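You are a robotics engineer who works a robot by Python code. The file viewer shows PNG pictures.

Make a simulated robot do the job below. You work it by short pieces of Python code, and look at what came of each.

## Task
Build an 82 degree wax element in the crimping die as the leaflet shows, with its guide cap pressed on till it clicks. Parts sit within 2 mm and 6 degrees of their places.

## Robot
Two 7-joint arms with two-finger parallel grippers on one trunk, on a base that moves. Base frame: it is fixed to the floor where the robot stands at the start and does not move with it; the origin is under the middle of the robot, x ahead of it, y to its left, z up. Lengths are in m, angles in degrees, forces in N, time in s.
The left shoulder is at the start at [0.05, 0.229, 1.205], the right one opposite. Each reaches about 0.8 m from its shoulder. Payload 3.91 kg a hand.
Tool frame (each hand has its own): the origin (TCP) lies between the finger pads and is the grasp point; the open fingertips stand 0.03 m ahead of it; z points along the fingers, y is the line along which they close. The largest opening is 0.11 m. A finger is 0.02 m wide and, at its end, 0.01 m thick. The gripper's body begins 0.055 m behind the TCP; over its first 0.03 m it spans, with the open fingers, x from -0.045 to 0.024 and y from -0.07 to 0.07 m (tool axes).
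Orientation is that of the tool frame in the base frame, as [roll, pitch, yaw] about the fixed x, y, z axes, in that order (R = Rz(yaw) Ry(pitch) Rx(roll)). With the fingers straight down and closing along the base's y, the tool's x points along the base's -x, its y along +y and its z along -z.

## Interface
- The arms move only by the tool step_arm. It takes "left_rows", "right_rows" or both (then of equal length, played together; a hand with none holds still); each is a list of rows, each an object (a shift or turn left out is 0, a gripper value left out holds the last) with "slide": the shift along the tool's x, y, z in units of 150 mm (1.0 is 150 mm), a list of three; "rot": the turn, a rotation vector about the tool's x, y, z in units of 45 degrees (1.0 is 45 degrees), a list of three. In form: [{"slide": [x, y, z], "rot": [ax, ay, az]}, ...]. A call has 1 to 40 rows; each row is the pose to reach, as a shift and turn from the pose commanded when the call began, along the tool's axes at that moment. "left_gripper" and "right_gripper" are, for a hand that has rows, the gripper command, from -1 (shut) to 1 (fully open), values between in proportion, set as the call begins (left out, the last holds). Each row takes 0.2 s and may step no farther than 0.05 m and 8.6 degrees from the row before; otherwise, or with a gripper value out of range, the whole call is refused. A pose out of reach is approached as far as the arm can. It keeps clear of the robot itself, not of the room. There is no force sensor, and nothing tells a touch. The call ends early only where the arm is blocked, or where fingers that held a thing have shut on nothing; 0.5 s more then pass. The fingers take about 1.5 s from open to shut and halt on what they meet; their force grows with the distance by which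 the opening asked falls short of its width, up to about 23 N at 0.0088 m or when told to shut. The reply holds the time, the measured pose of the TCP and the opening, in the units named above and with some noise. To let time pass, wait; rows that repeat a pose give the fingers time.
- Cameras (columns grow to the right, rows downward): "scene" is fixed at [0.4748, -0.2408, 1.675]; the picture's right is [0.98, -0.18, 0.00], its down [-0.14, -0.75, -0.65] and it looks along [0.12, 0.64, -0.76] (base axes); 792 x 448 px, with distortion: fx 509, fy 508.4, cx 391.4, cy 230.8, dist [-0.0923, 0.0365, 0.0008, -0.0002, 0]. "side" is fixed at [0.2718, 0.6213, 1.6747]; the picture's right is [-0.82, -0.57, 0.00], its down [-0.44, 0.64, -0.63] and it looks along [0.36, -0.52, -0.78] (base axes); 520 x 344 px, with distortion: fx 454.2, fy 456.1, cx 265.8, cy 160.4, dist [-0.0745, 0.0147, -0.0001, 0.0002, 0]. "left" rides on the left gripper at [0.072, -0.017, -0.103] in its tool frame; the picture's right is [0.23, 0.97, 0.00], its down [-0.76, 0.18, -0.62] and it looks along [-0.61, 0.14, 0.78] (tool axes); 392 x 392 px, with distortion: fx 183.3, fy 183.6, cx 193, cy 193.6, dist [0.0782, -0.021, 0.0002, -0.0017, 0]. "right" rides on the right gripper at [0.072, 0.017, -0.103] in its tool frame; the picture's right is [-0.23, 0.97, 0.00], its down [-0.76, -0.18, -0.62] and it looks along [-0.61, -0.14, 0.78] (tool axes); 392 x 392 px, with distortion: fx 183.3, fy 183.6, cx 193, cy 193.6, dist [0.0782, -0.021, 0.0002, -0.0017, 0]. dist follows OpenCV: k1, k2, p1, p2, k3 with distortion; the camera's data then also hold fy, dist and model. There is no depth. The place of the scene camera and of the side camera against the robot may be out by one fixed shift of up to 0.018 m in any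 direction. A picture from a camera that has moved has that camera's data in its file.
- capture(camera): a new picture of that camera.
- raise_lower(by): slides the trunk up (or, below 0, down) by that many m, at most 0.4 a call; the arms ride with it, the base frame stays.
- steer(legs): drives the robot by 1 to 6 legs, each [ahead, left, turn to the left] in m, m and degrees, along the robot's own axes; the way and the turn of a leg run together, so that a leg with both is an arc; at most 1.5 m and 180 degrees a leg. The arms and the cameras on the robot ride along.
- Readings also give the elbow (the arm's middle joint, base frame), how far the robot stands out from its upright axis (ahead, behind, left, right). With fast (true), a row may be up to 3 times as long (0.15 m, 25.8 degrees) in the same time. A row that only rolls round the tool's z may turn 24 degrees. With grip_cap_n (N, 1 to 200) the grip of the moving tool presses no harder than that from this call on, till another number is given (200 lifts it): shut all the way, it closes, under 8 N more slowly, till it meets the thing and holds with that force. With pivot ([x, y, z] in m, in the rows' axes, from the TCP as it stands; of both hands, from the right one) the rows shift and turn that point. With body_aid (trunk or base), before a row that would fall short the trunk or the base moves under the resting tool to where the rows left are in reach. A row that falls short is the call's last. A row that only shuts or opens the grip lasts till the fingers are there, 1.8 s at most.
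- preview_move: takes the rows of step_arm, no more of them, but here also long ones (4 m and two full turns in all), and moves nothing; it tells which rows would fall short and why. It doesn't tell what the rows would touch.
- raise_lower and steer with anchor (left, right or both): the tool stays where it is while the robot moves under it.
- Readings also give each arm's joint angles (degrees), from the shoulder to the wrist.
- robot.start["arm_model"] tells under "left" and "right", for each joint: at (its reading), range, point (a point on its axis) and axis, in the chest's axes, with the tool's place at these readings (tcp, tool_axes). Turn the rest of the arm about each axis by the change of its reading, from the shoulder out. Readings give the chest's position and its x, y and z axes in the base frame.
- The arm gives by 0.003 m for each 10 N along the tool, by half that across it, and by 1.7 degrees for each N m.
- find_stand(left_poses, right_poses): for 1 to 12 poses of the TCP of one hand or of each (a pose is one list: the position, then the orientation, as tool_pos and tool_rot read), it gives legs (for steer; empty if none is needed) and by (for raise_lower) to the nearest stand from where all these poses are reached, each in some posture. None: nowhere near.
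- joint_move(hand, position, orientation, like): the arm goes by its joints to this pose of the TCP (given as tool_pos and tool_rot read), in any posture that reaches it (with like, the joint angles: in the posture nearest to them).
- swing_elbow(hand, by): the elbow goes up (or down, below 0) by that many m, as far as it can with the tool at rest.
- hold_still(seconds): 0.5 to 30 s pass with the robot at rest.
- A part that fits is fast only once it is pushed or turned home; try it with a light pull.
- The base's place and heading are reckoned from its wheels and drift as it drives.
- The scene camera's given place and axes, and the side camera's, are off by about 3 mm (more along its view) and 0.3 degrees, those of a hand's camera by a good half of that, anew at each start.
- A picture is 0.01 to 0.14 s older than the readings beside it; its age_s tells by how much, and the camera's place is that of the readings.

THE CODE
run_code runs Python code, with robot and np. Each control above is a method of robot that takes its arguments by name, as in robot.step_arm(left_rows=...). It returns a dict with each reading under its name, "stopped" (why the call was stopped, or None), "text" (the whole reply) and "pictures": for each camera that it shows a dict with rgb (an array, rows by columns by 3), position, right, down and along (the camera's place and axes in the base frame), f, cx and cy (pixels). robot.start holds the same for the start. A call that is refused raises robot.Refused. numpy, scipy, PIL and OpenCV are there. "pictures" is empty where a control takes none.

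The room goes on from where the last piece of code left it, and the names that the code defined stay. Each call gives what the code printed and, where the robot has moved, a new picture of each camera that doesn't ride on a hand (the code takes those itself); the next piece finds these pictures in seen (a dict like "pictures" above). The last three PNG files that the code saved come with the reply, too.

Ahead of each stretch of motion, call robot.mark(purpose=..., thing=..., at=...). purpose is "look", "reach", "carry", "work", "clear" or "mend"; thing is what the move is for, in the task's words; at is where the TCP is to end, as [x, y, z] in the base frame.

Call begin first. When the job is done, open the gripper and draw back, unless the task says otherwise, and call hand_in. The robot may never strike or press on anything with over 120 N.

Request:
begin()

```text
The code runs in /workdir/runs/start0.
time: 0.0
left_tool_pos: [0.3133, 0.3331, 1.1304]
left_tool_rot: [-180.0, 0.0, -179.9]
left_finger_gap: 0.11
left_joint angles: [-2.6, 111.9, 17.1, 127.4, -64.2, 87.5, -139.4]
left_elbow: [0.0743, 0.5136, 1.325]
right_tool_pos: [0.4149, -0.032, 1.1372]
right_tool_rot: [-180.0, 0.0, -179.9]
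right_finger_gap: 0.1102
right_joint angles: [95.8, 18.9, -74.5, 97.4, -82.1, 106.3, -99.6]
right_elbow: [0.3447, -0.3114, 1.2381]
trunk travel left (down, up): [-0.425, 0.078]
robot x, y, heading: [-0.0, 0.0012, 0.0]
stands out: [0.46, 0.295, 0.588, 0.373]
chest position: [-0.0002, -0.0005, 1.2058]
chest axes: [[1.0, 0.0, 0.0], [0.0, 1.0, 0.0], [0.0, 0.0, 1.0]]
at 0 s; pictures: scene, side
```

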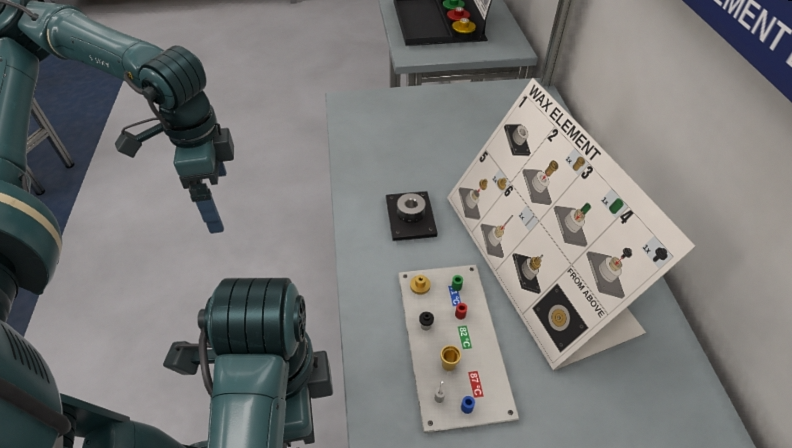

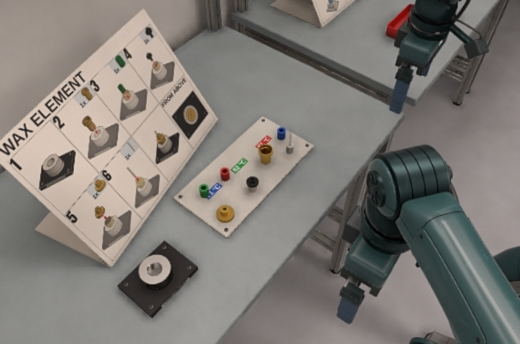

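```python
from PIL import Image
import cv2
print(robot.start.keys())
P=robot.start['pictures']
for k,v in P.items(): print(k,{a:b for a,b in v.items() if a!='rgb'})
def crop(p,box,s,name):
    im=Image.fromarray(p['rgb'] if isinstance(p,dict) else p).crop(box)
    im=im.resize((int(im.width*s),int(im.height*s)),Image.LANCZOS); im.save(name)
crop(P['scene'],(430,70,710,380),4,'a.png')
crop(P['side'],(0,0,230,280),4.5,'b.png')
crop(P['scene'],(370,180,540,440),5,'c.png')
print(robot.start['arm_model'])
```

```text
dict_keys(['stopped', 'text', 'time', 'left_tool_pos', 'left_tool_rot', 'left_finger_gap', 'left_joint angles', 'left_elbow', 'right_tool_pos', 'right_tool_rot', 'right_finger_gap', 'right_joint angles', 'right_elbow', 'trunk travel left (down, up)', 'robot x, y, heading', 'stands out', 'chest position', 'chest axes', 'pictures', 'arm_model'])
scene {'position': array([ 0.4748, -0.2408,  1.675 ]), 'right': array([ 0.9832, -0.1824,  0.    ]), 'down': array([-0.1389, -0.7487, -0.6481]), 'along': array([ 0.1182,  0.6373, -0.7615]), 'f': 509.0, 'cx': 391.4, 'cy': 230.8, 'fy': 508.4, 'dist': array([-0.0923,  0.0365,  0.0008, -0.0002,  0.    ]), 'model': 'radial', 'age_s': 0.044}
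right {'position': array([ 0.3417, -0.0137,  1.2406]), 'right': array([ 2.264e-01,  9.740e-01, -2.000e-04]), 'down': array([ 0.7618, -0.177 ,  0.6232]), 'along': array([ 0.6069, -0.1412, -0.782 ]), 'f': 183.3, 'cx': 193.0, 'cy': 193.6, 'fy': 183.6, 'dist': array([ 0.0782, -0.021 ,  0.0002, -0.0017,  0.    ]), 'model': 'radial', 'age_s': 0.036}
left {'position': array([0.2416, 0.3166, 1.2323]), 'right': array([-2.278e-01,  9.737e-01,  1.000e-04]), 'down': array([0.7616, 0.1782, 0.6231]), 'along': array([ 0.6067,  0.142 , -0.7821]), 'f': 183.3, 'cx': 193.0, 'cy': 193.6, 'fy': 183.6, 'dist': array([ 0.0782, -0.021 ,  0.0002, -0.0017,  0.    ]), 'model': 'radial', 'age_s': 0.019}
side {'position': array([0.2718, 0.6213, 1.6747]), 'right': array([-0.8211, -0.5708,  0.    ]), 'down': array([-0.4445,  0.6394, -0.6273]), 'along': array([ 0.3581, -0.5151, -0.7788]), 'f': 454.2, 'cx': 265.8, 'cy': 160.4, 'fy': 456.1, 'dist': array([-0.0745,  0.0147, -0.0001,  0.0002,  0.    ]), 'model': 'radial', 'age_s': 0.028}
{'left': {'at': [-2.61, 111.86, 17.06, 127.4, -64.24, 87.46, -139.37], 'range': [[-66.0, 170.0], [-23.0, 147.0], [-147.0, 147.0], [2.0, 144.0], [-164.0, 164.0], [-115.0, 115.0], [-172.0, 172.0]], 'point': [[0.05, 0.1646, 0.0], [0.05, 0.229, 0.0], [0.0516, 0.3153, 0.0346], [0.0746, 0.5145, 0.1198], [0.1594, 0.4655, 0.1243], [0.3141, 0.3328, 0.1152], [0.3141, 0.3328, 0.0602]], 'axis': [[0.0, -1.0, 0.0], [0.999, 0.0, -0.0456], [-0.017, -0.9281, -0.3719], [0.2526, 0.3559, -0.8997], [-0.7583, 0.6504, 0.0443], [0.6511, 0.759, 0.0001], [0.0, -0.0001, 1.0]], 'slides': [False, False, False, False, False, False, False], 'tcp': [0.3141, 0.3328, -0.0748], 'tool_axes': [[-1.0, -0.0002, 0.0], [-0.0002, 1.0, 0.0001], [0.0, 0.0001, -1.0]]}, 'right': {'at': [95.76, 18.95, -74.54, 97.43, -82.06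, 106.33, -99.63], 'range': [[-66.0, 170.0], [-23.0, 147.0], [-147.0, 147.0], [2.0, 144.0], [-164.0, 164.0], [-115.0, 115.0], [-172.0, 172.0]], 'point': [[0.05, -0.1646, 0.0], [0.05, -0.229, 0.0], [0.1375, -0.2592, 0.0088], [0.3474, -0.3114, 0.0354], [0.3822, -0.2247, 0.0651], [0.415, -0.0317, 0.1226], [0.415, -0.0317, 0.0676]], 'axis': [[0.0, -1.0, 0.0], [0.1004, 0.0, -0.9949], [0.941, -0.3247, 0.095], [-0.1829, -0.2521, 0.9503], [0.1606, 0.9459, 0.2819], [-0.9859, 0.1674, -0.0001], [0.0002, 0.0007, -1.0]], 'slides': [False, False, False, False, False, False, False], 'tcp': [0.415, -0.0316, -0.0674], 'tool_axes': [[-1.0, 0.0001, -0.0002], [0.0001, 1.0, 0.0007], [0.0002, 0.0007, -1.0]]}}
at 0 s; pictures: a.png, b.png, c.png
```

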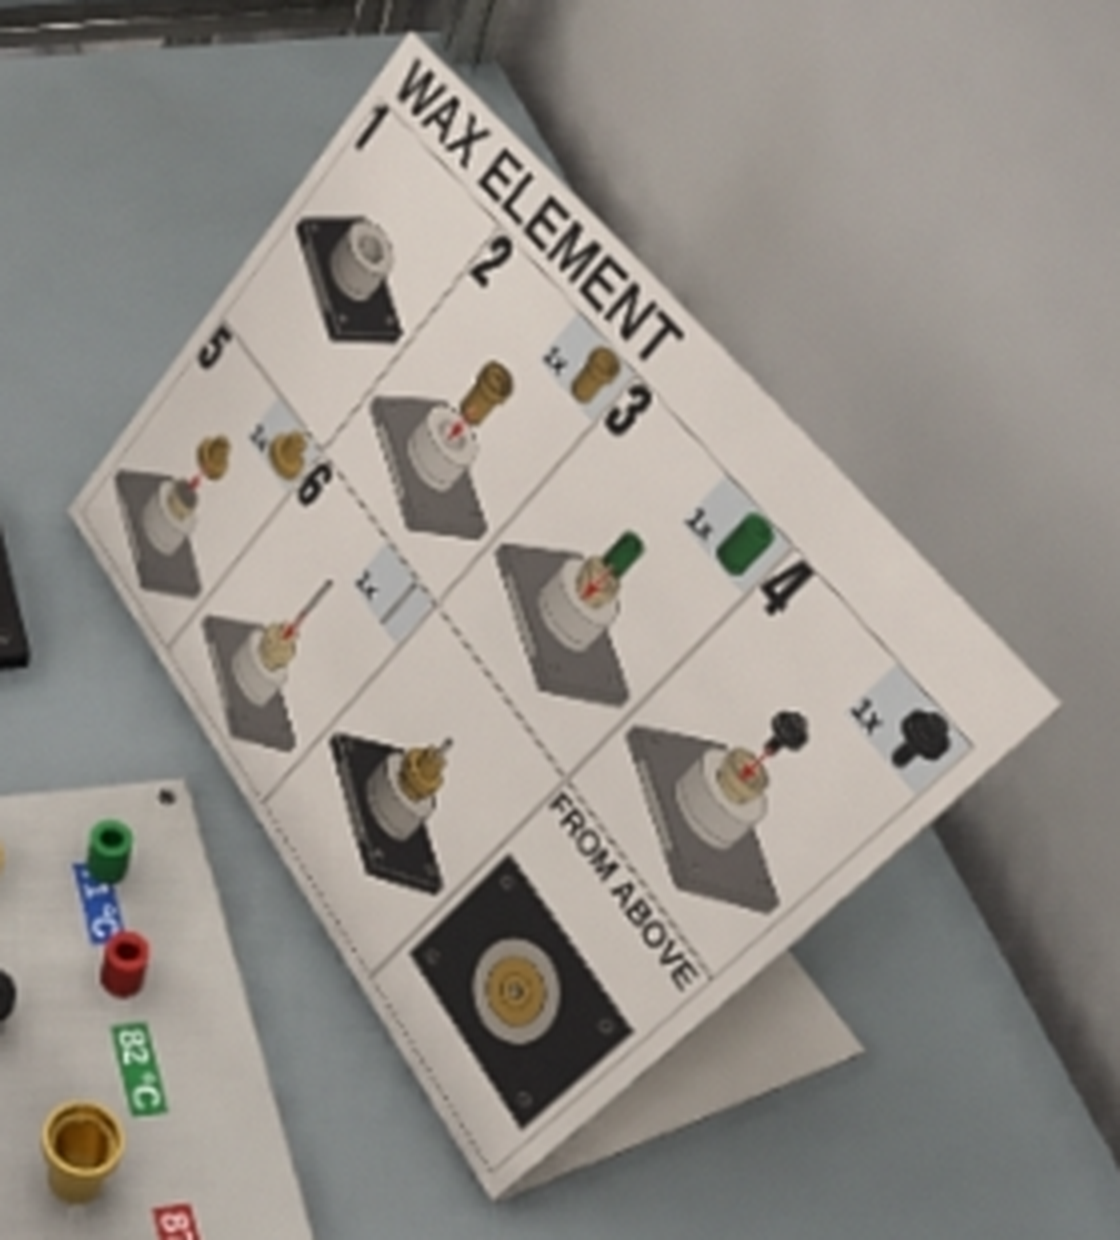

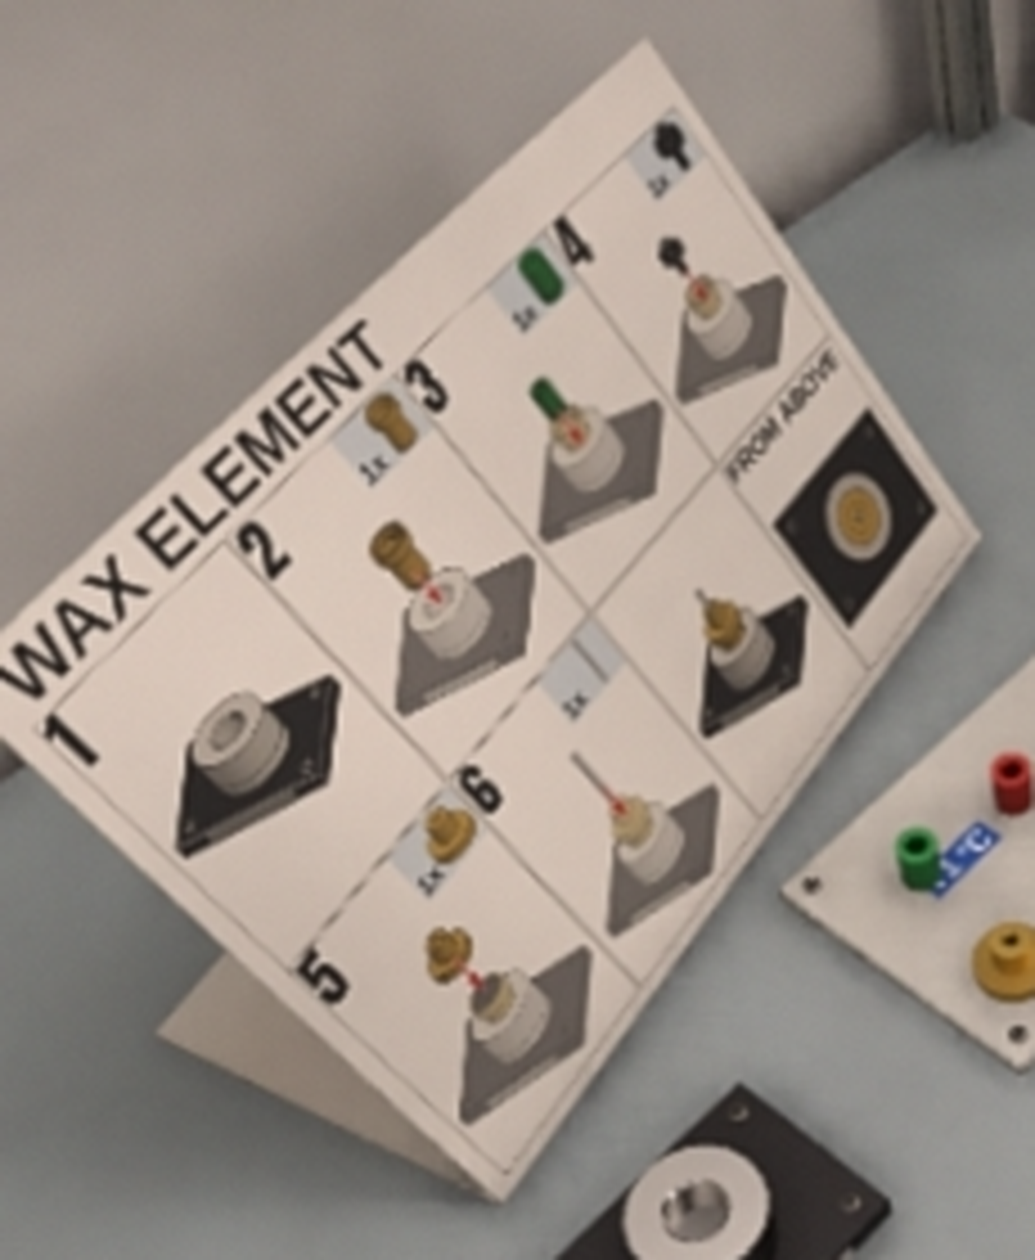

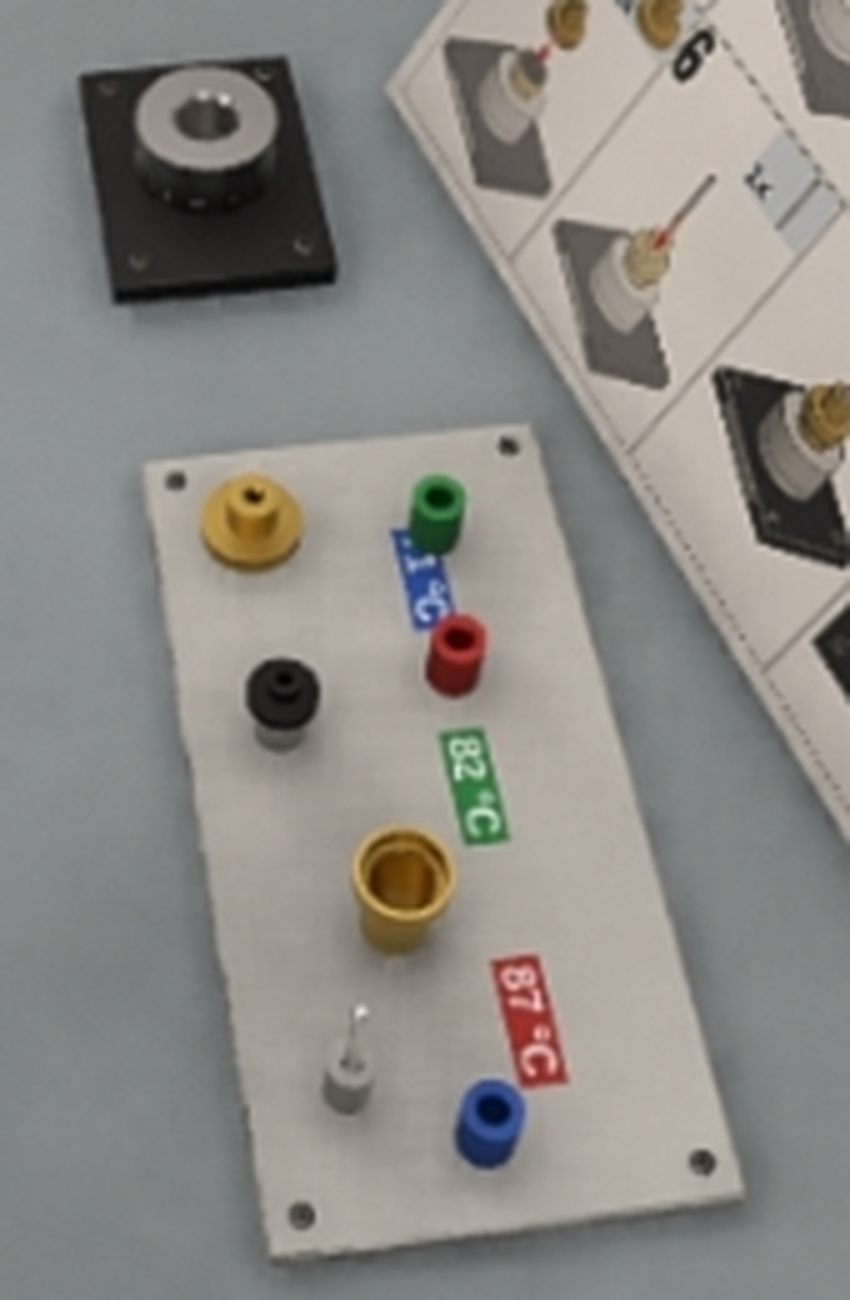

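```python
def cap(c,n=1):
    ims=[];
    for i in range(n):
        r=robot.capture(camera=c); p=r['pictures'][c]; ims.append(p['rgb'].astype(float))
    q=dict(p); q['rgb']=np.clip(np.mean(ims,0)+.5,0,255).astype(np.uint8); q['r']={k:v for k,v in r.items() if k!='pictures'}
    return q
S0=cap('scene',8); D0=cap('side',8); R0=cap('right',4); L0=cap('left',4)
print(S0['r'])
from PIL import ImageDraw
def grid(p,box,s,name=None,step=10,pts=None,gamma=1):
    a=p['rgb'] if isinstance(p,dict) else p
    if gamma!=1: a=(255*(a/255.)**gamma).astype(np.uint8)
    im=Image.fromarray(a).crop(box)
    im=im.resize((int(im.width*s),int(im.height*s)),Image.BICUBIC)
    d=ImageDraw.Draw(im)
    for x in range((box[0]//step+1)*step,box[2],step):
        X=(x-box[0]+.5)*s; d.line([(X,0),(X,8)],fill=(255,255,0)); d.text((X+2,8),str(x),fill=(255,255,0))
        for y in range((box[1]//step+1)*step,box[3],step):
            Y=(y-box[1]+.5)*s; d.point([(X,Y),(X+1,Y),(X-1,Y),(X,Y+1),(X,Y-1)],fill=(0,255,255))
    for y in range((box[1]//step+1)*step,box[3],step):
        Y=(y-box[1]+.5)*s; d.line([(0,Y),(8,Y)],fill=(255,255,0)); d.text((10,Y-5),str(y),fill=(255,255,0))
    if pts is not None:
        for u,v in pts:
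            X=(u-box[0]+.5)*s;Y=(v-box[1]+.5)*s; d.ellipse([X-1,Y-1,X+1,Y+1],fill=(255,0,255))
    if name: im.save(name)
    return im
grid(D0,(110,110,320,325),5.5,'a.png')
grid(S0,(380,180,530,440),5.5,'b.png')
Image.fromarray(np.hstack([L0['rgb'],R0['rgb']])).resize((1568,784),Image.BICUBIC).save('c.png')
```

```text
{'stopped': None, 'text': 'taken', 'taken': ''}
at 0 s; pictures: a.png, b.png, c.png
```

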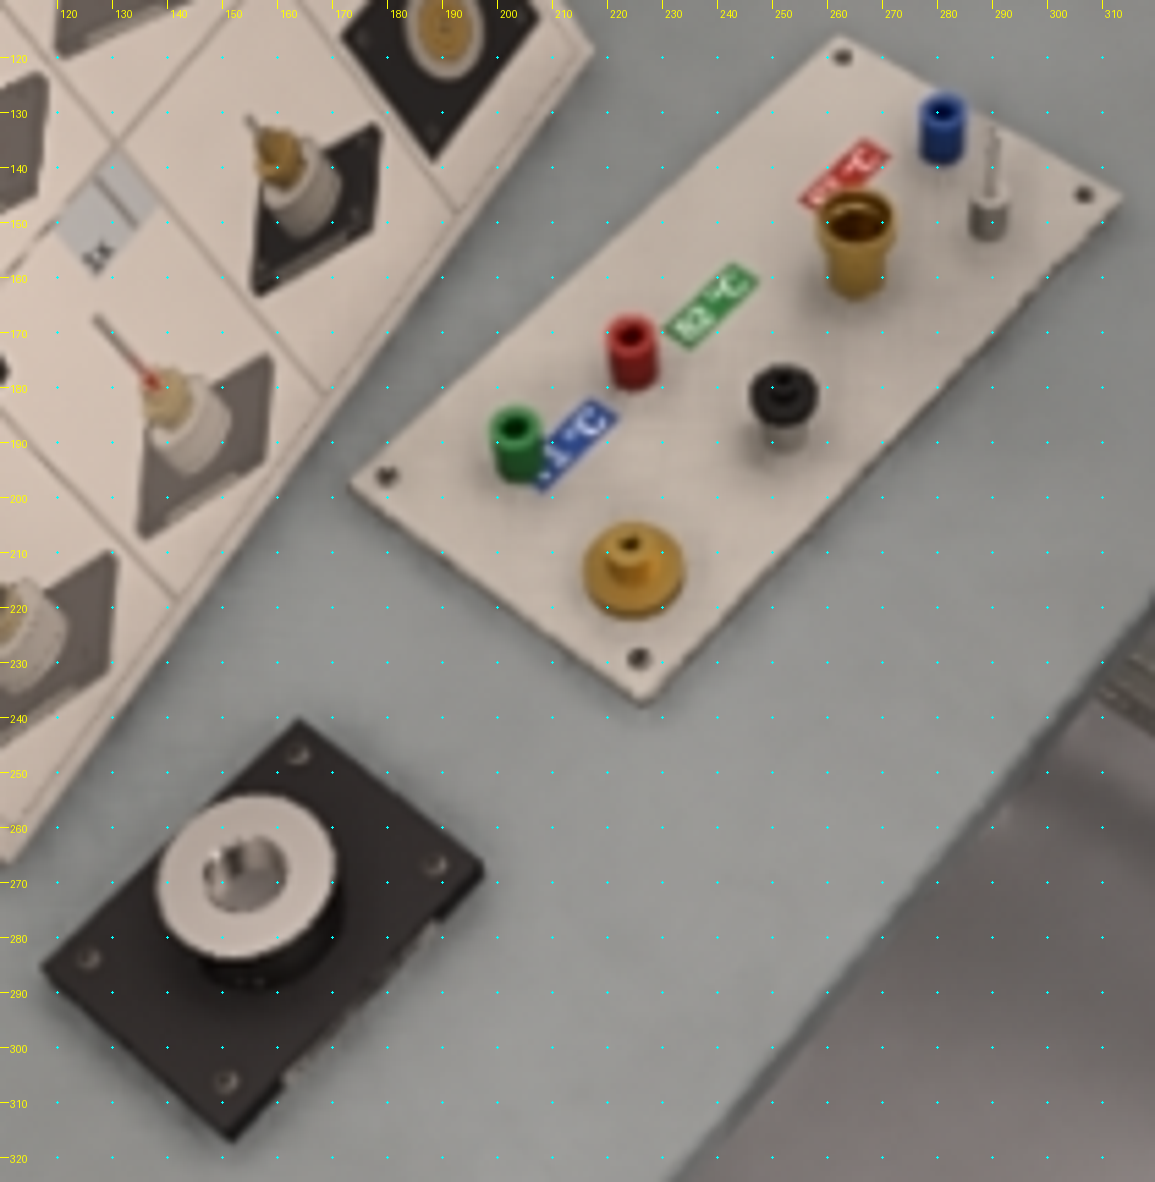

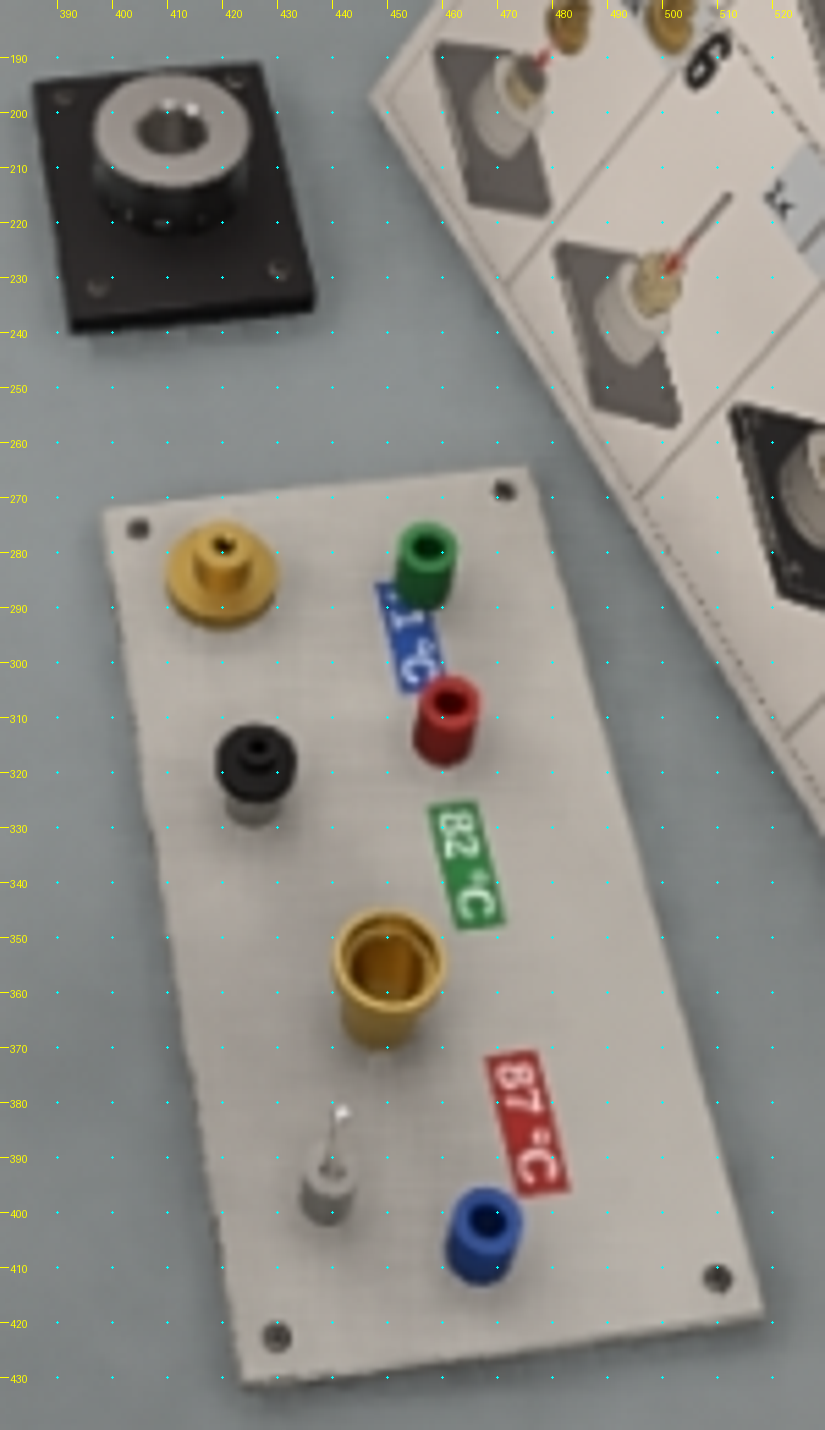

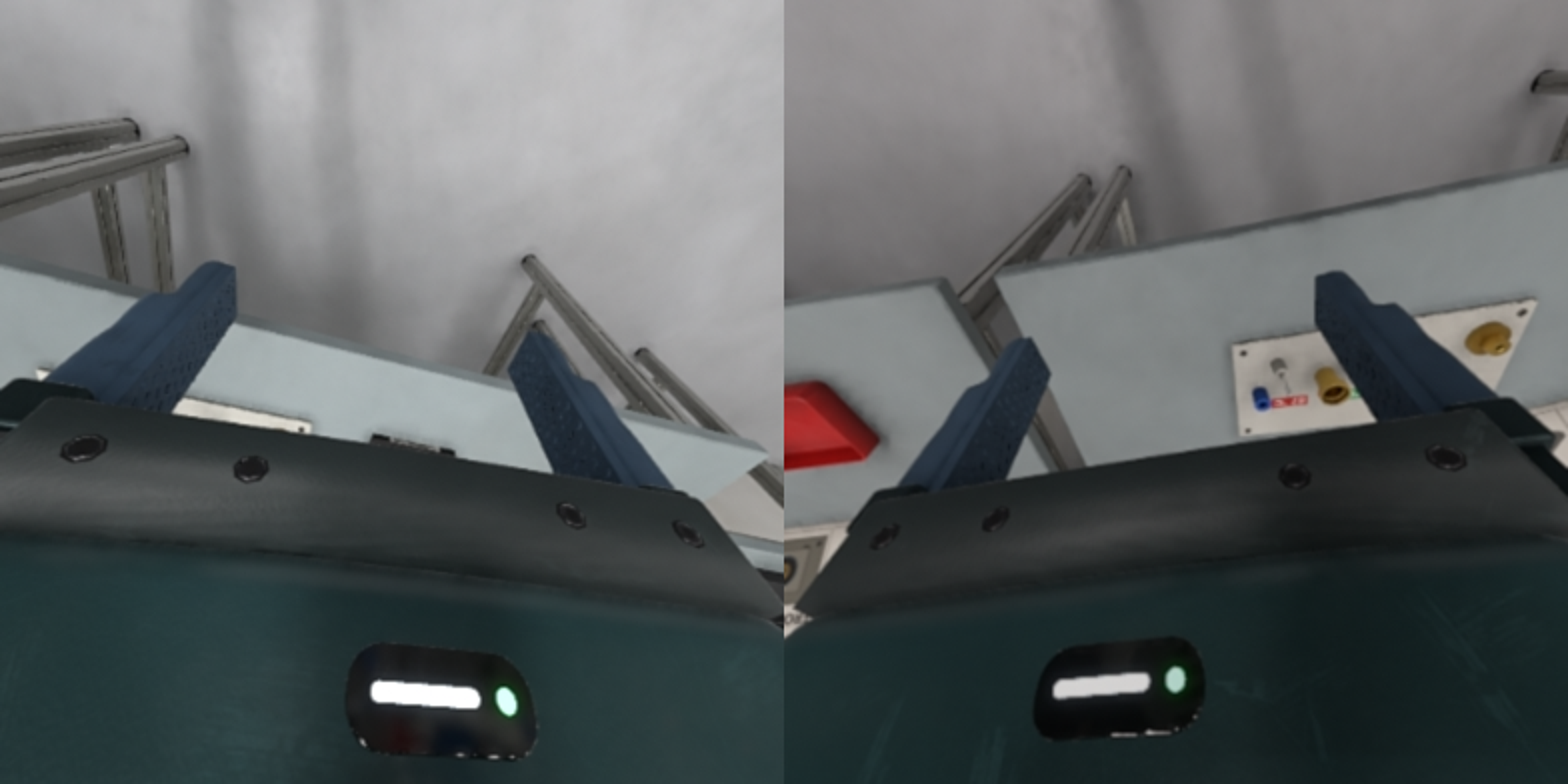

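```python
from scipy.spatial.transform import Rotation as Rot
from scipy.optimize import least_squares
def KK(p): return np.array([[p['f'],0,p['cx']],[0,p['fy'],p['cy']],[0,0,1]])
def CR(p):
    M=np.array([p['right'],p['down'],p['along']]).T
    u,s,vt=np.linalg.svd(M); return u@vt
def ray(p,uv):
    x=cv2.undistortPointsIter(np.array([[uv]],float),KK(p),np.array(p['dist']),None,None,(3,50,1e-9))[0,0]
    d=CR(p)@np.array([x[0],x[1],1]); return np.array(p['position']),d/np.linalg.norm(d)
def proj(p,X):
    X=np.atleast_2d(X).astype(float); c=(X-p['position'])@CR(p)
    x=c[:,0]/c[:,2];y=c[:,1]/c[:,2];k1,k2,p1,p2,k3=p['dist'];r2=x*x+y*y
    f=1+k1*r2+k2*r2**2+k3*r2**3
    xd=x*f+2*p1*x*y+p2*(r2+2*x*x); yd=y*f+p1*(r2+2*y*y)+2*p2*x*y
    return np.c_[p['f']*xd+p['cx'],p['fy']*yd+p['cy']]
def tri(*obs):
    A=np.zeros((3,3));b=np.zeros(3);rs=[]
    for p,uv in obs:
        o,d=ray(p,uv);M=np.eye(3)-np.outer(d,d);A+=M;b+=M@o;rs.append((o,M))
    X=np.linalg.solve(A,b); return X,[np.linalg.norm(M@(X-o)) for o,M in rs]
def onz(p,uv,z):
    o,d=ray(p,uv); return o+d*(z-o[2])/d[2]
np.set_printoptions(precision=4,suppress=True,linewidth=160)
def fa(x,y): return (110+x/5.5-.5,110+y/5.5-.5)
def fb(x,y): return (380+x/5.5-.5,180+y/5.5-.5)
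F={'scr_cap':(fb(138,528),fa(639,658)),'scr_green':(fb(504,490),fa(387,476)),'scr_pin':(fb(277,1336),fa(1084,195)),'scr_blue':(fb(717,1278),fa(843,57)),
'cap':(fb(224,545),fa(630,544)),'green':(fb(427,547),fa(515,428)),'red':(fb(450,702),fa(632,335)),'blue':(fb(487,1220),fa(943,111)),
'boot':(fb(257,746),fa(784,380)),'cup':(fb(390,961),fa(856,218)),'pin':(fb(342,1112),fa(995,133)),'pinhold':(fb(330,1173),fa(989,203)),'die':(fb(172,129),fa(246,875)),
'ds1':(fb(97,287),fa(435,864)),'ds2':(fb(278,270),fa(297,754)),'ds3':(fb(64,97),fa(227,1081)),'ds4':(fb(236,81),fa(88,958))}
X0={}
for k,(a,b) in F.items():
    X0[k],e=tri((S0,a),(D0,b)); print(k,X0[k],np.round(e,4))
grid(R0,(215,135,385,230),8,'a.png',pts=proj(R0,np.array(list(X0.values()))))
grid(L0,(10,170,250,240),6,'b.png',pts=proj(L0,np.array(list(X0.values()))))
# leaflet corners
for n,a,b in [('bl',(446.5,197.5),(111.5,266)),('br',(554,369.5),(217,118.5)),('tr',(695,245.5),(143.5,8.5))]:
    print(n,tri((S0,a),(D0,b)))
```

```text
scr_cap [0.597  0.295  0.8996] [0.0024 0.0024]
scr_green [0.7234 0.2874 0.8994] [0.0026 0.0026]
scr_pin [0.5809 0.0186 0.8981] [0.0021 0.0021]
scr_blue [0.7071 0.0109 0.8981] [0.0021 0.0021]
cap [0.6199 0.2687 0.9204] [0.0026 0.0026]
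green [0.6848 0.2541 0.9227] [0.0023 0.0023]
red [0.6761 0.1953 0.9228] [0.0025 0.0025]
blue [0.6424 0.0314 0.922 ] [0.0019 0.0019]
boot [0.6114 0.1854 0.9328] [0.0023 0.0023]
cup [0.633  0.1072 0.9344] [0.002 0.002]
pin [0.6037 0.0558 0.9556] [0.0026 0.0026]
pinhold [0.604  0.0561 0.9138] [0.0022 0.0022]
die [0.6392 0.4451 0.9315] [0.0029 0.0029]
ds1 [0.6028 0.3988 0.9041] [0.0025 0.0025]
ds2 [0.6691 0.3949 0.9038] [0.0024 0.0024]
ds3 [0.6083 0.4946 0.9042] [0.0027 0.0027]
ds4 [0.6749 0.4908 0.9042] [0.0029 0.0029]
bl (array([0.7257, 0.4797, 0.8962]), [np.float64(0.0025153406413899156), np.float64(0.0025153406413898956)])
br (array([0.8029, 0.066 , 0.8938]), [np.float64(0.0027994351652033734), np.float64(0.0027994351652034653)])
tr (array([0.9488, 0.0921, 1.155 ]), [np.float64(0.0035741198238767196), np.float64(0.0035741198238770384)])
at 0 s; pictures: a.png, b.png
```

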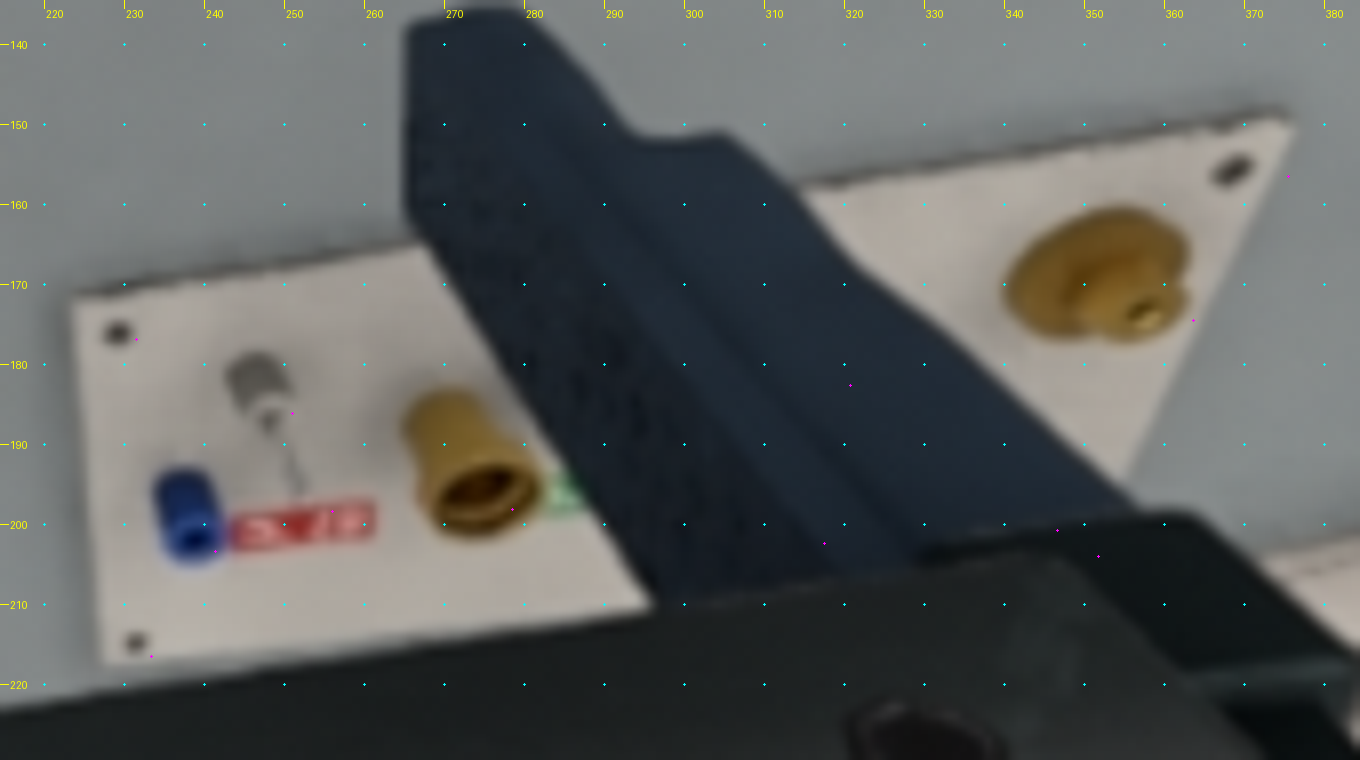

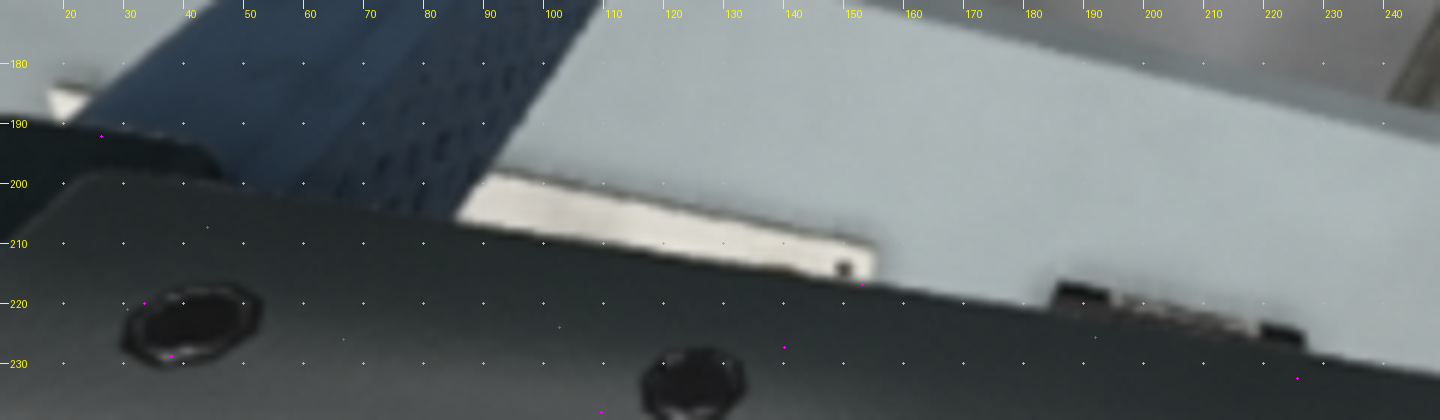

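```python
ps=np.array([robot.capture(camera='left')['pictures']['left']['position'] for i in range(6)]); print(ps)
def fr(x,y): return (215+x/8-.5,135+y/8-.5)
ob=[(R0,'scr_cap',fr(1232,170)),(R0,'scr_pin',fr(118,333)),(R0,'scr_blue',fr(136,643)),(R0,'cap',fr(1144,315)),(R0,'blue',fr(194,539)),(R0,'cup',fr(484,499)),(L0,'scr_cap',(10+844/6-.5,170+269/6-.5))]
s=least_squares(lambda t:np.concatenate([proj(p,X0[k]+t)[0]-uv for p,k,uv in ob]),[0,0,0]); print(s.x,s.fun); sh=s.x
poses=[[*(X0[k]+sh+[0,0,dz]),180,0,180] for k in ['cup','green','boot','cap','pin','die'] for dz in (0.02,0.1)]
print(robot.find_stand(left_poses=poses)['text'])
print(robot.find_stand(right_poses=poses)['text'])
src=np.float32([(532.5,77.5),(695,245.5),(554,369.5),(446.5,197.5)]); W,H=1680,1188
cv2.imwrite('a.png',cv2.warpPerspective(S0['rgb'][:,:,::-1],cv2.getPerspectiveTransform(src,np.float32([(0,0),(W,0),(W,H),(0,H)])),(W,H),flags=cv2.INTER_LANCZOS4))
for uv in [(327,95),(346,440)]: print(onz(S0,uv,0.894))
```

```text
[[0.2416 0.3166 1.2323]
 [0.2416 0.3166 1.2323]
 [0.2416 0.3166 1.2323]
 [0.2416 0.3166 1.2323]
 [0.2416 0.3166 1.2323]
 [0.2416 0.3166 1.2323]]
[ 0.0018 -0.0052 -0.0082] [ 0.4314  0.2443 -0.5429 -0.0787 -0.5596  0.2457 -0.1512 -0.2341 -0.2043  0.1242 -0.443  -0.105   1.4786  0.3889]
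legs: [[0.15, 0.0, 0.0], [0.0, 0.0, -15.0]]
by: 0.0
legs: [[0.3, 0.3, 0.0]]
by: 0.0
[0.515  0.9067 0.894 ]
[0.453  0.0173 0.894 ]
at 0 s; pictures: scene, side, a.png
```

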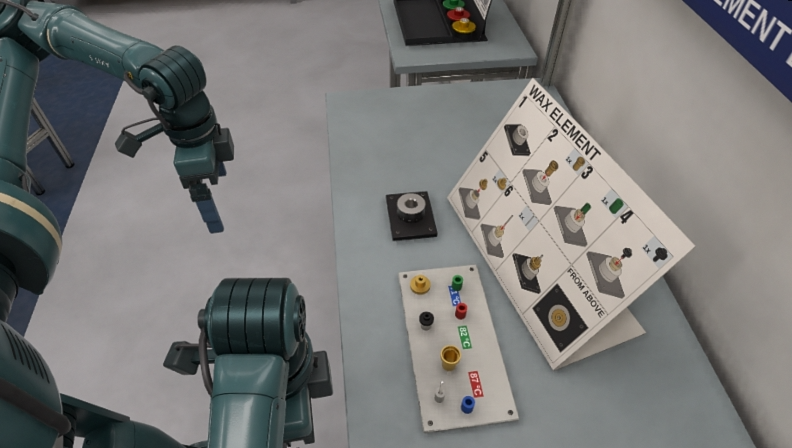

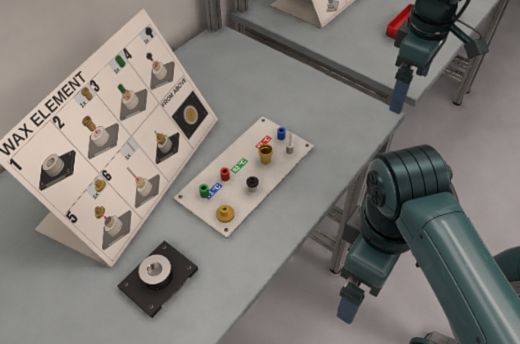

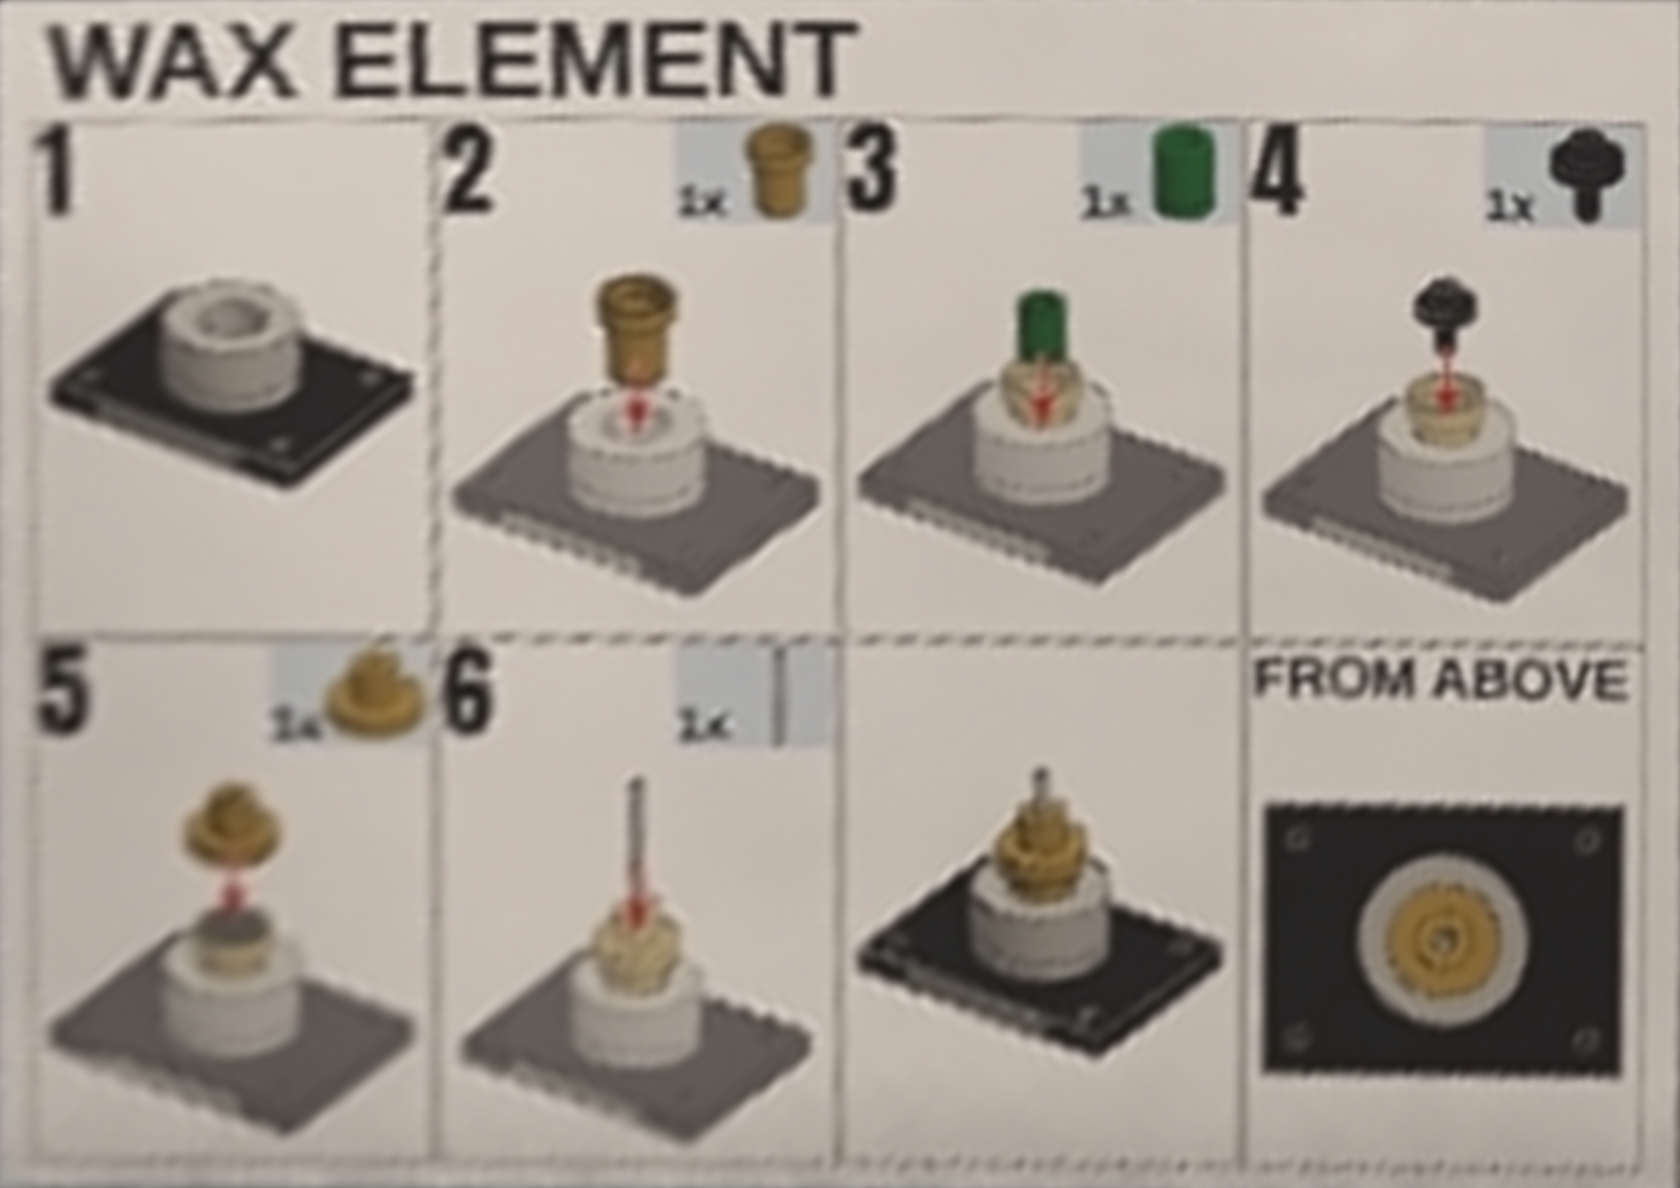

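```python
robot.mark(purpose='reach',thing='brass cup',at=[0.50,0.19,1.13])
r=robot.steer(legs=[[0.095,0,-20]]); print(r['text']); last=r
L1=cap('left',4)
Image.fromarray(L1['rgb']).resize((1176,1176),Image.BICUBIC).save('a.png')
```

```text
time: 1.8
left_tool_pos: [0.5005, 0.1876, 1.1307]
left_tool_rot: [179.9, 0.0, 159.8]
left_finger_gap: 0.11
left_joint angles: [-2.6, 111.9, 17.1, 127.4, -64.3, 87.5, -139.4]
left_elbow: [0.3398, 0.4381, 1.3256]
right_tool_pos: [0.4717, -0.1906, 1.1387]
right_tool_rot: [180.0, 0.0, 159.7]
right_finger_gap: 0.1102
right_joint angles: [95.8, 19.0, -74.5, 97.4, -82.1, 106.3, -99.6]
right_elbow: [0.3096, -0.4281, 1.2416]
trunk travel left (down, up): [-0.425, 0.078]
robot x, y, heading: [0.0912, -0.0122, -20.4]
stands out: [0.461, 0.295, 0.587, 0.373]
chest position: [0.0916, -0.0171, 1.2049]
chest axes: [[0.9382, -0.3461, -0.0006], [0.3461, 0.9382, 0.0002], [0.0004, -0.0004, 1.0]]
at 2 s; pictures: scene, side, a.png
```

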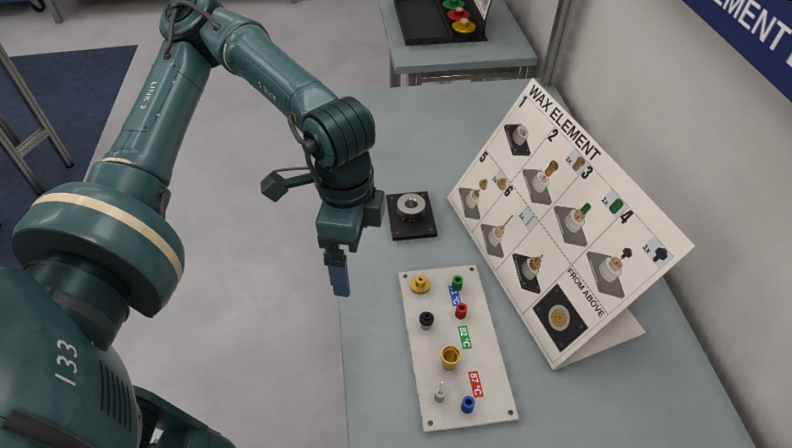

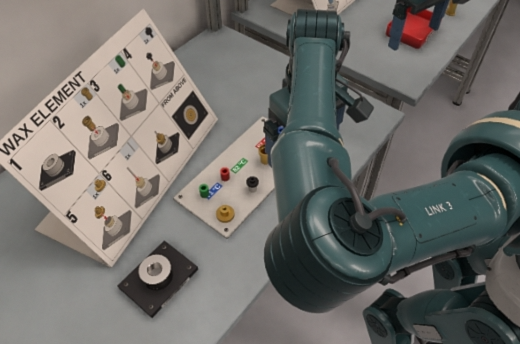

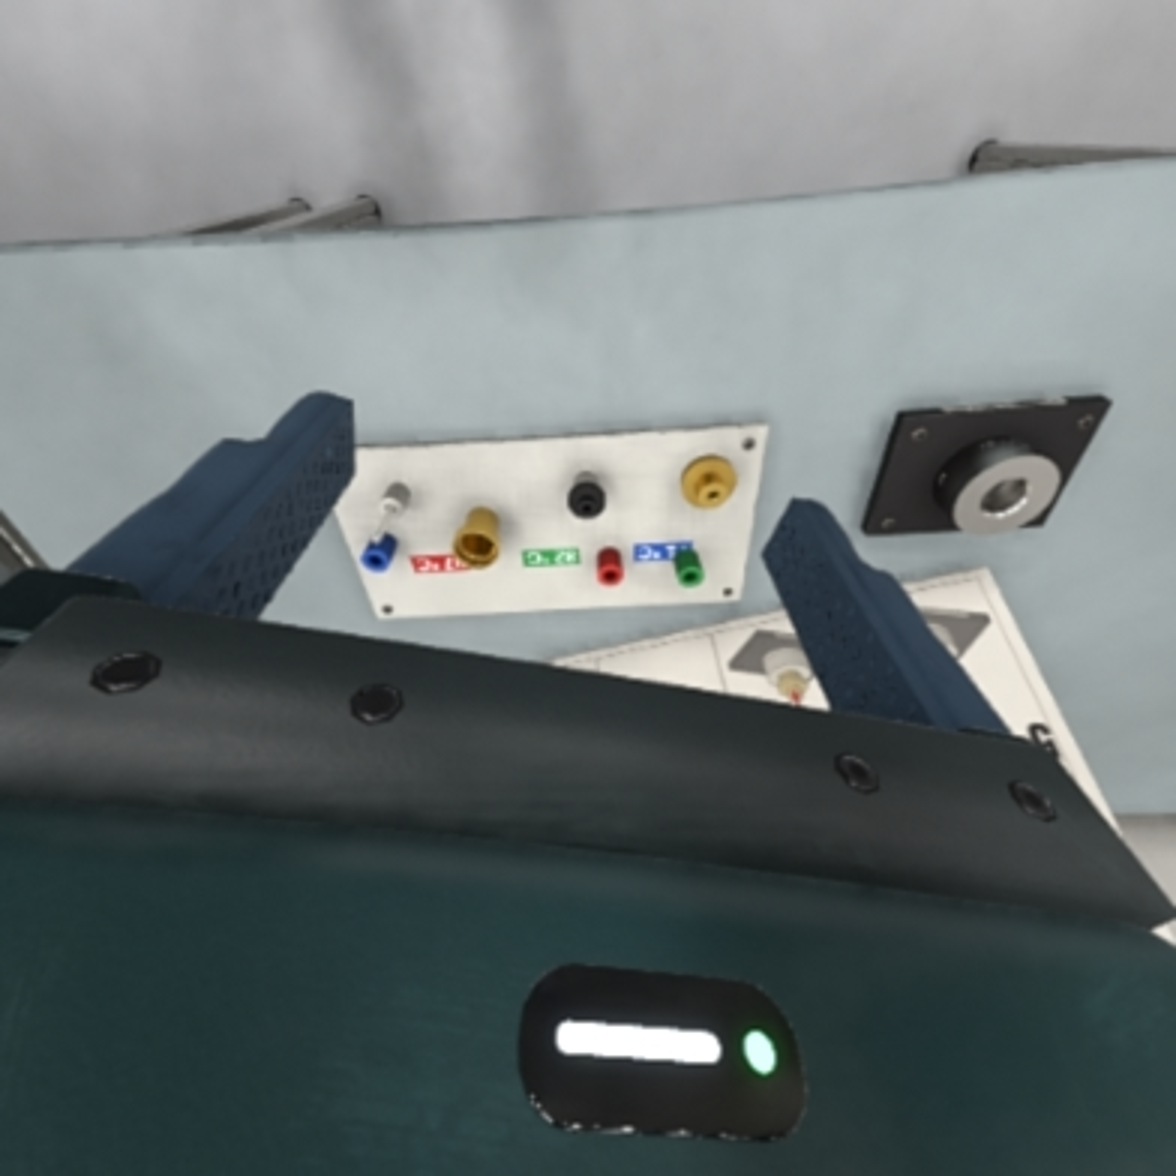

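```python
AM=robot.start['arm_model']['left']
def fk(q):
    R=np.eye(3);t=np.zeros(3)
    for i in range(7):
        a=np.array(AM['axis'][i]);a=a/np.linalg.norm(a);p=np.array(AM['point'][i])
        Ri=Rot.from_rotvec(a*np.radians(q[i]-AM['at'][i])).as_matrix()
        t=t+R@(p-Ri@p);R=R@Ri
    return R@np.array(AM['tcp'])+t,R@np.array(AM['tool_axes']).T
def Ryaw(y): return Rot.from_euler('xyz',[180,0,180+y],degrees=True).as_matrix()
C={'p':np.array([0.5005,0.1876,1.1307]),'R':Ryaw(-20.25)}
LOG=[]
def mkrows(pts,Rs):
    return [{'slide':(C['R'].T@(np.array(p)-C['p'])/0.15).tolist(),'rot':(Rot.from_matrix(C['R'].T@R).as_rotvec(degrees=True)/45).tolist()} for p,R in zip(pts,Rs)]
def path(wps,step=0.04,rad=0.03,ease=True):
    W=[C['p']]+[np.array(w,float) for w in wps]; D=[W[0]]
    for i in range(1,len(W)-1):
        a=W[i-1]-W[i];b=W[i+1]-W[i];la=np.linalg.norm(a);lb=np.linalg.norm(b)
        A=W[i]+a/la*min(rad,la/2);B=W[i]+b/lb*min(rad,lb/2)
        D+=[(1-t)**2*A+2*t*(1-t)*W[i]+t*t*B for t in np.linspace(0,1,12)]
    D.append(W[-1]);D=np.array(D);s=np.r_[0,np.cumsum(np.linalg.norm(np.diff(D,axis=0),axis=1))]
    n=max(1,int(np.ceil(s[-1]/step*(1.3 if ease else 1)-1e-6)));u=np.arange(1,n+1)/n
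    if ease: u=0.5*u+0.5*(3*u*u-2*u**3)
    return np.c_[[np.interp(u*s[-1],s,D[:,k]) for k in range(3)]].T,u
def go(wps,R=None,gap=None,step=0.04,rad=0.03,ease=True,hold=0,**kw):
    global last
    pts,u=path(wps,step,rad,ease)
    R=C['R'] if R is None else R
    rv=Rot.from_matrix(C['R'].T@R).as_rotvec()
    Rs=[C['R']@Rot.from_rotvec(rv*x).as_matrix() for x in u]
    rows=mkrows(pts,Rs); rows+=rows[-1:]*hold
    if gap is not None: kw['left_gripper']=float(np.clip(gap/0.055-1,-1,1))
    r=robot.step_arm(left_rows=rows,**kw); last=r
    C['p']=pts[-1].copy();C['R']=R
    LOG.append((C['p'].copy(),C['R'].copy(),{k:v for k,v in r.items() if k!='pictures'}))
    print('t',r['time'],'stop',r['stopped'],'cmd',C['p'],'read-cmd mm',np.round((np.array(r['left_tool_pos'])-C['p'])*1e3,1),r['left_tool_rot'],'gap',r['left_finger_gap'],'q',r['left_joint angles'],'chest',r['chest position'])
    return r
def fl(x,y): return (x/3-.5,y/3-.5)
ob=[(L1,k,fl(*v)) for k,v in dict(scr_cap=(748,443),scr_green=(728,592),scr_blue=(387,609),cap=(713,493),green=(691,574),red=(610,574),blue=(375,559),cup=(476,544),die=(1006,494),ds1=(919,434),ds2=(887,524),ds3=(1086,422)).items()]
s=least_squares(lambda t:np.concatenate([proj(p,X0[k]+t)[0]-uv for p,k,uv in ob]),[0,0,0]); print(s.x,s.fun); sh=s.x
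for k in ['cup','green','pin','die']:
    pr=robot.preview_move(left_rows=mkrows([X0[k]+sh+[0,0,.1],X0[k]+sh+[0,0,.02]],[Ryaw(-25)]*2)); print(k,X0[k]+sh,pr['text'])
```

```text
[-0.0006 -0.0087 -0.0089] [ 0.1452 -0.0977  0.0027 -0.2791  0.3713 -0.5503 -0.2033  0.2968 -0.1691  0.4764 -0.1686  0.0295  0.2651 -0.0624 -0.3046  1.1626 -0.2535  0.7329  0.0293
 -0.4221  0.3063 -0.6377  0.0337 -0.733 ]
cup [0.6324 0.0985 0.9255] every row is in reach
green [0.6842 0.2454 0.9138] every row is in reach
pin [0.6031 0.0471 0.9467] every row is in reach
die [0.6385 0.4364 0.9226] left hand would fall short: row 1, 2 (row 1: joint 7 at its end (1 is at the shoulder); short by 0.119 m and 2.0 degrees; another posture of the arm reaches the last pose; with body_aid the robot looks for a place from which the rows are in reach)
at 2 s; pictures: scene, side
```

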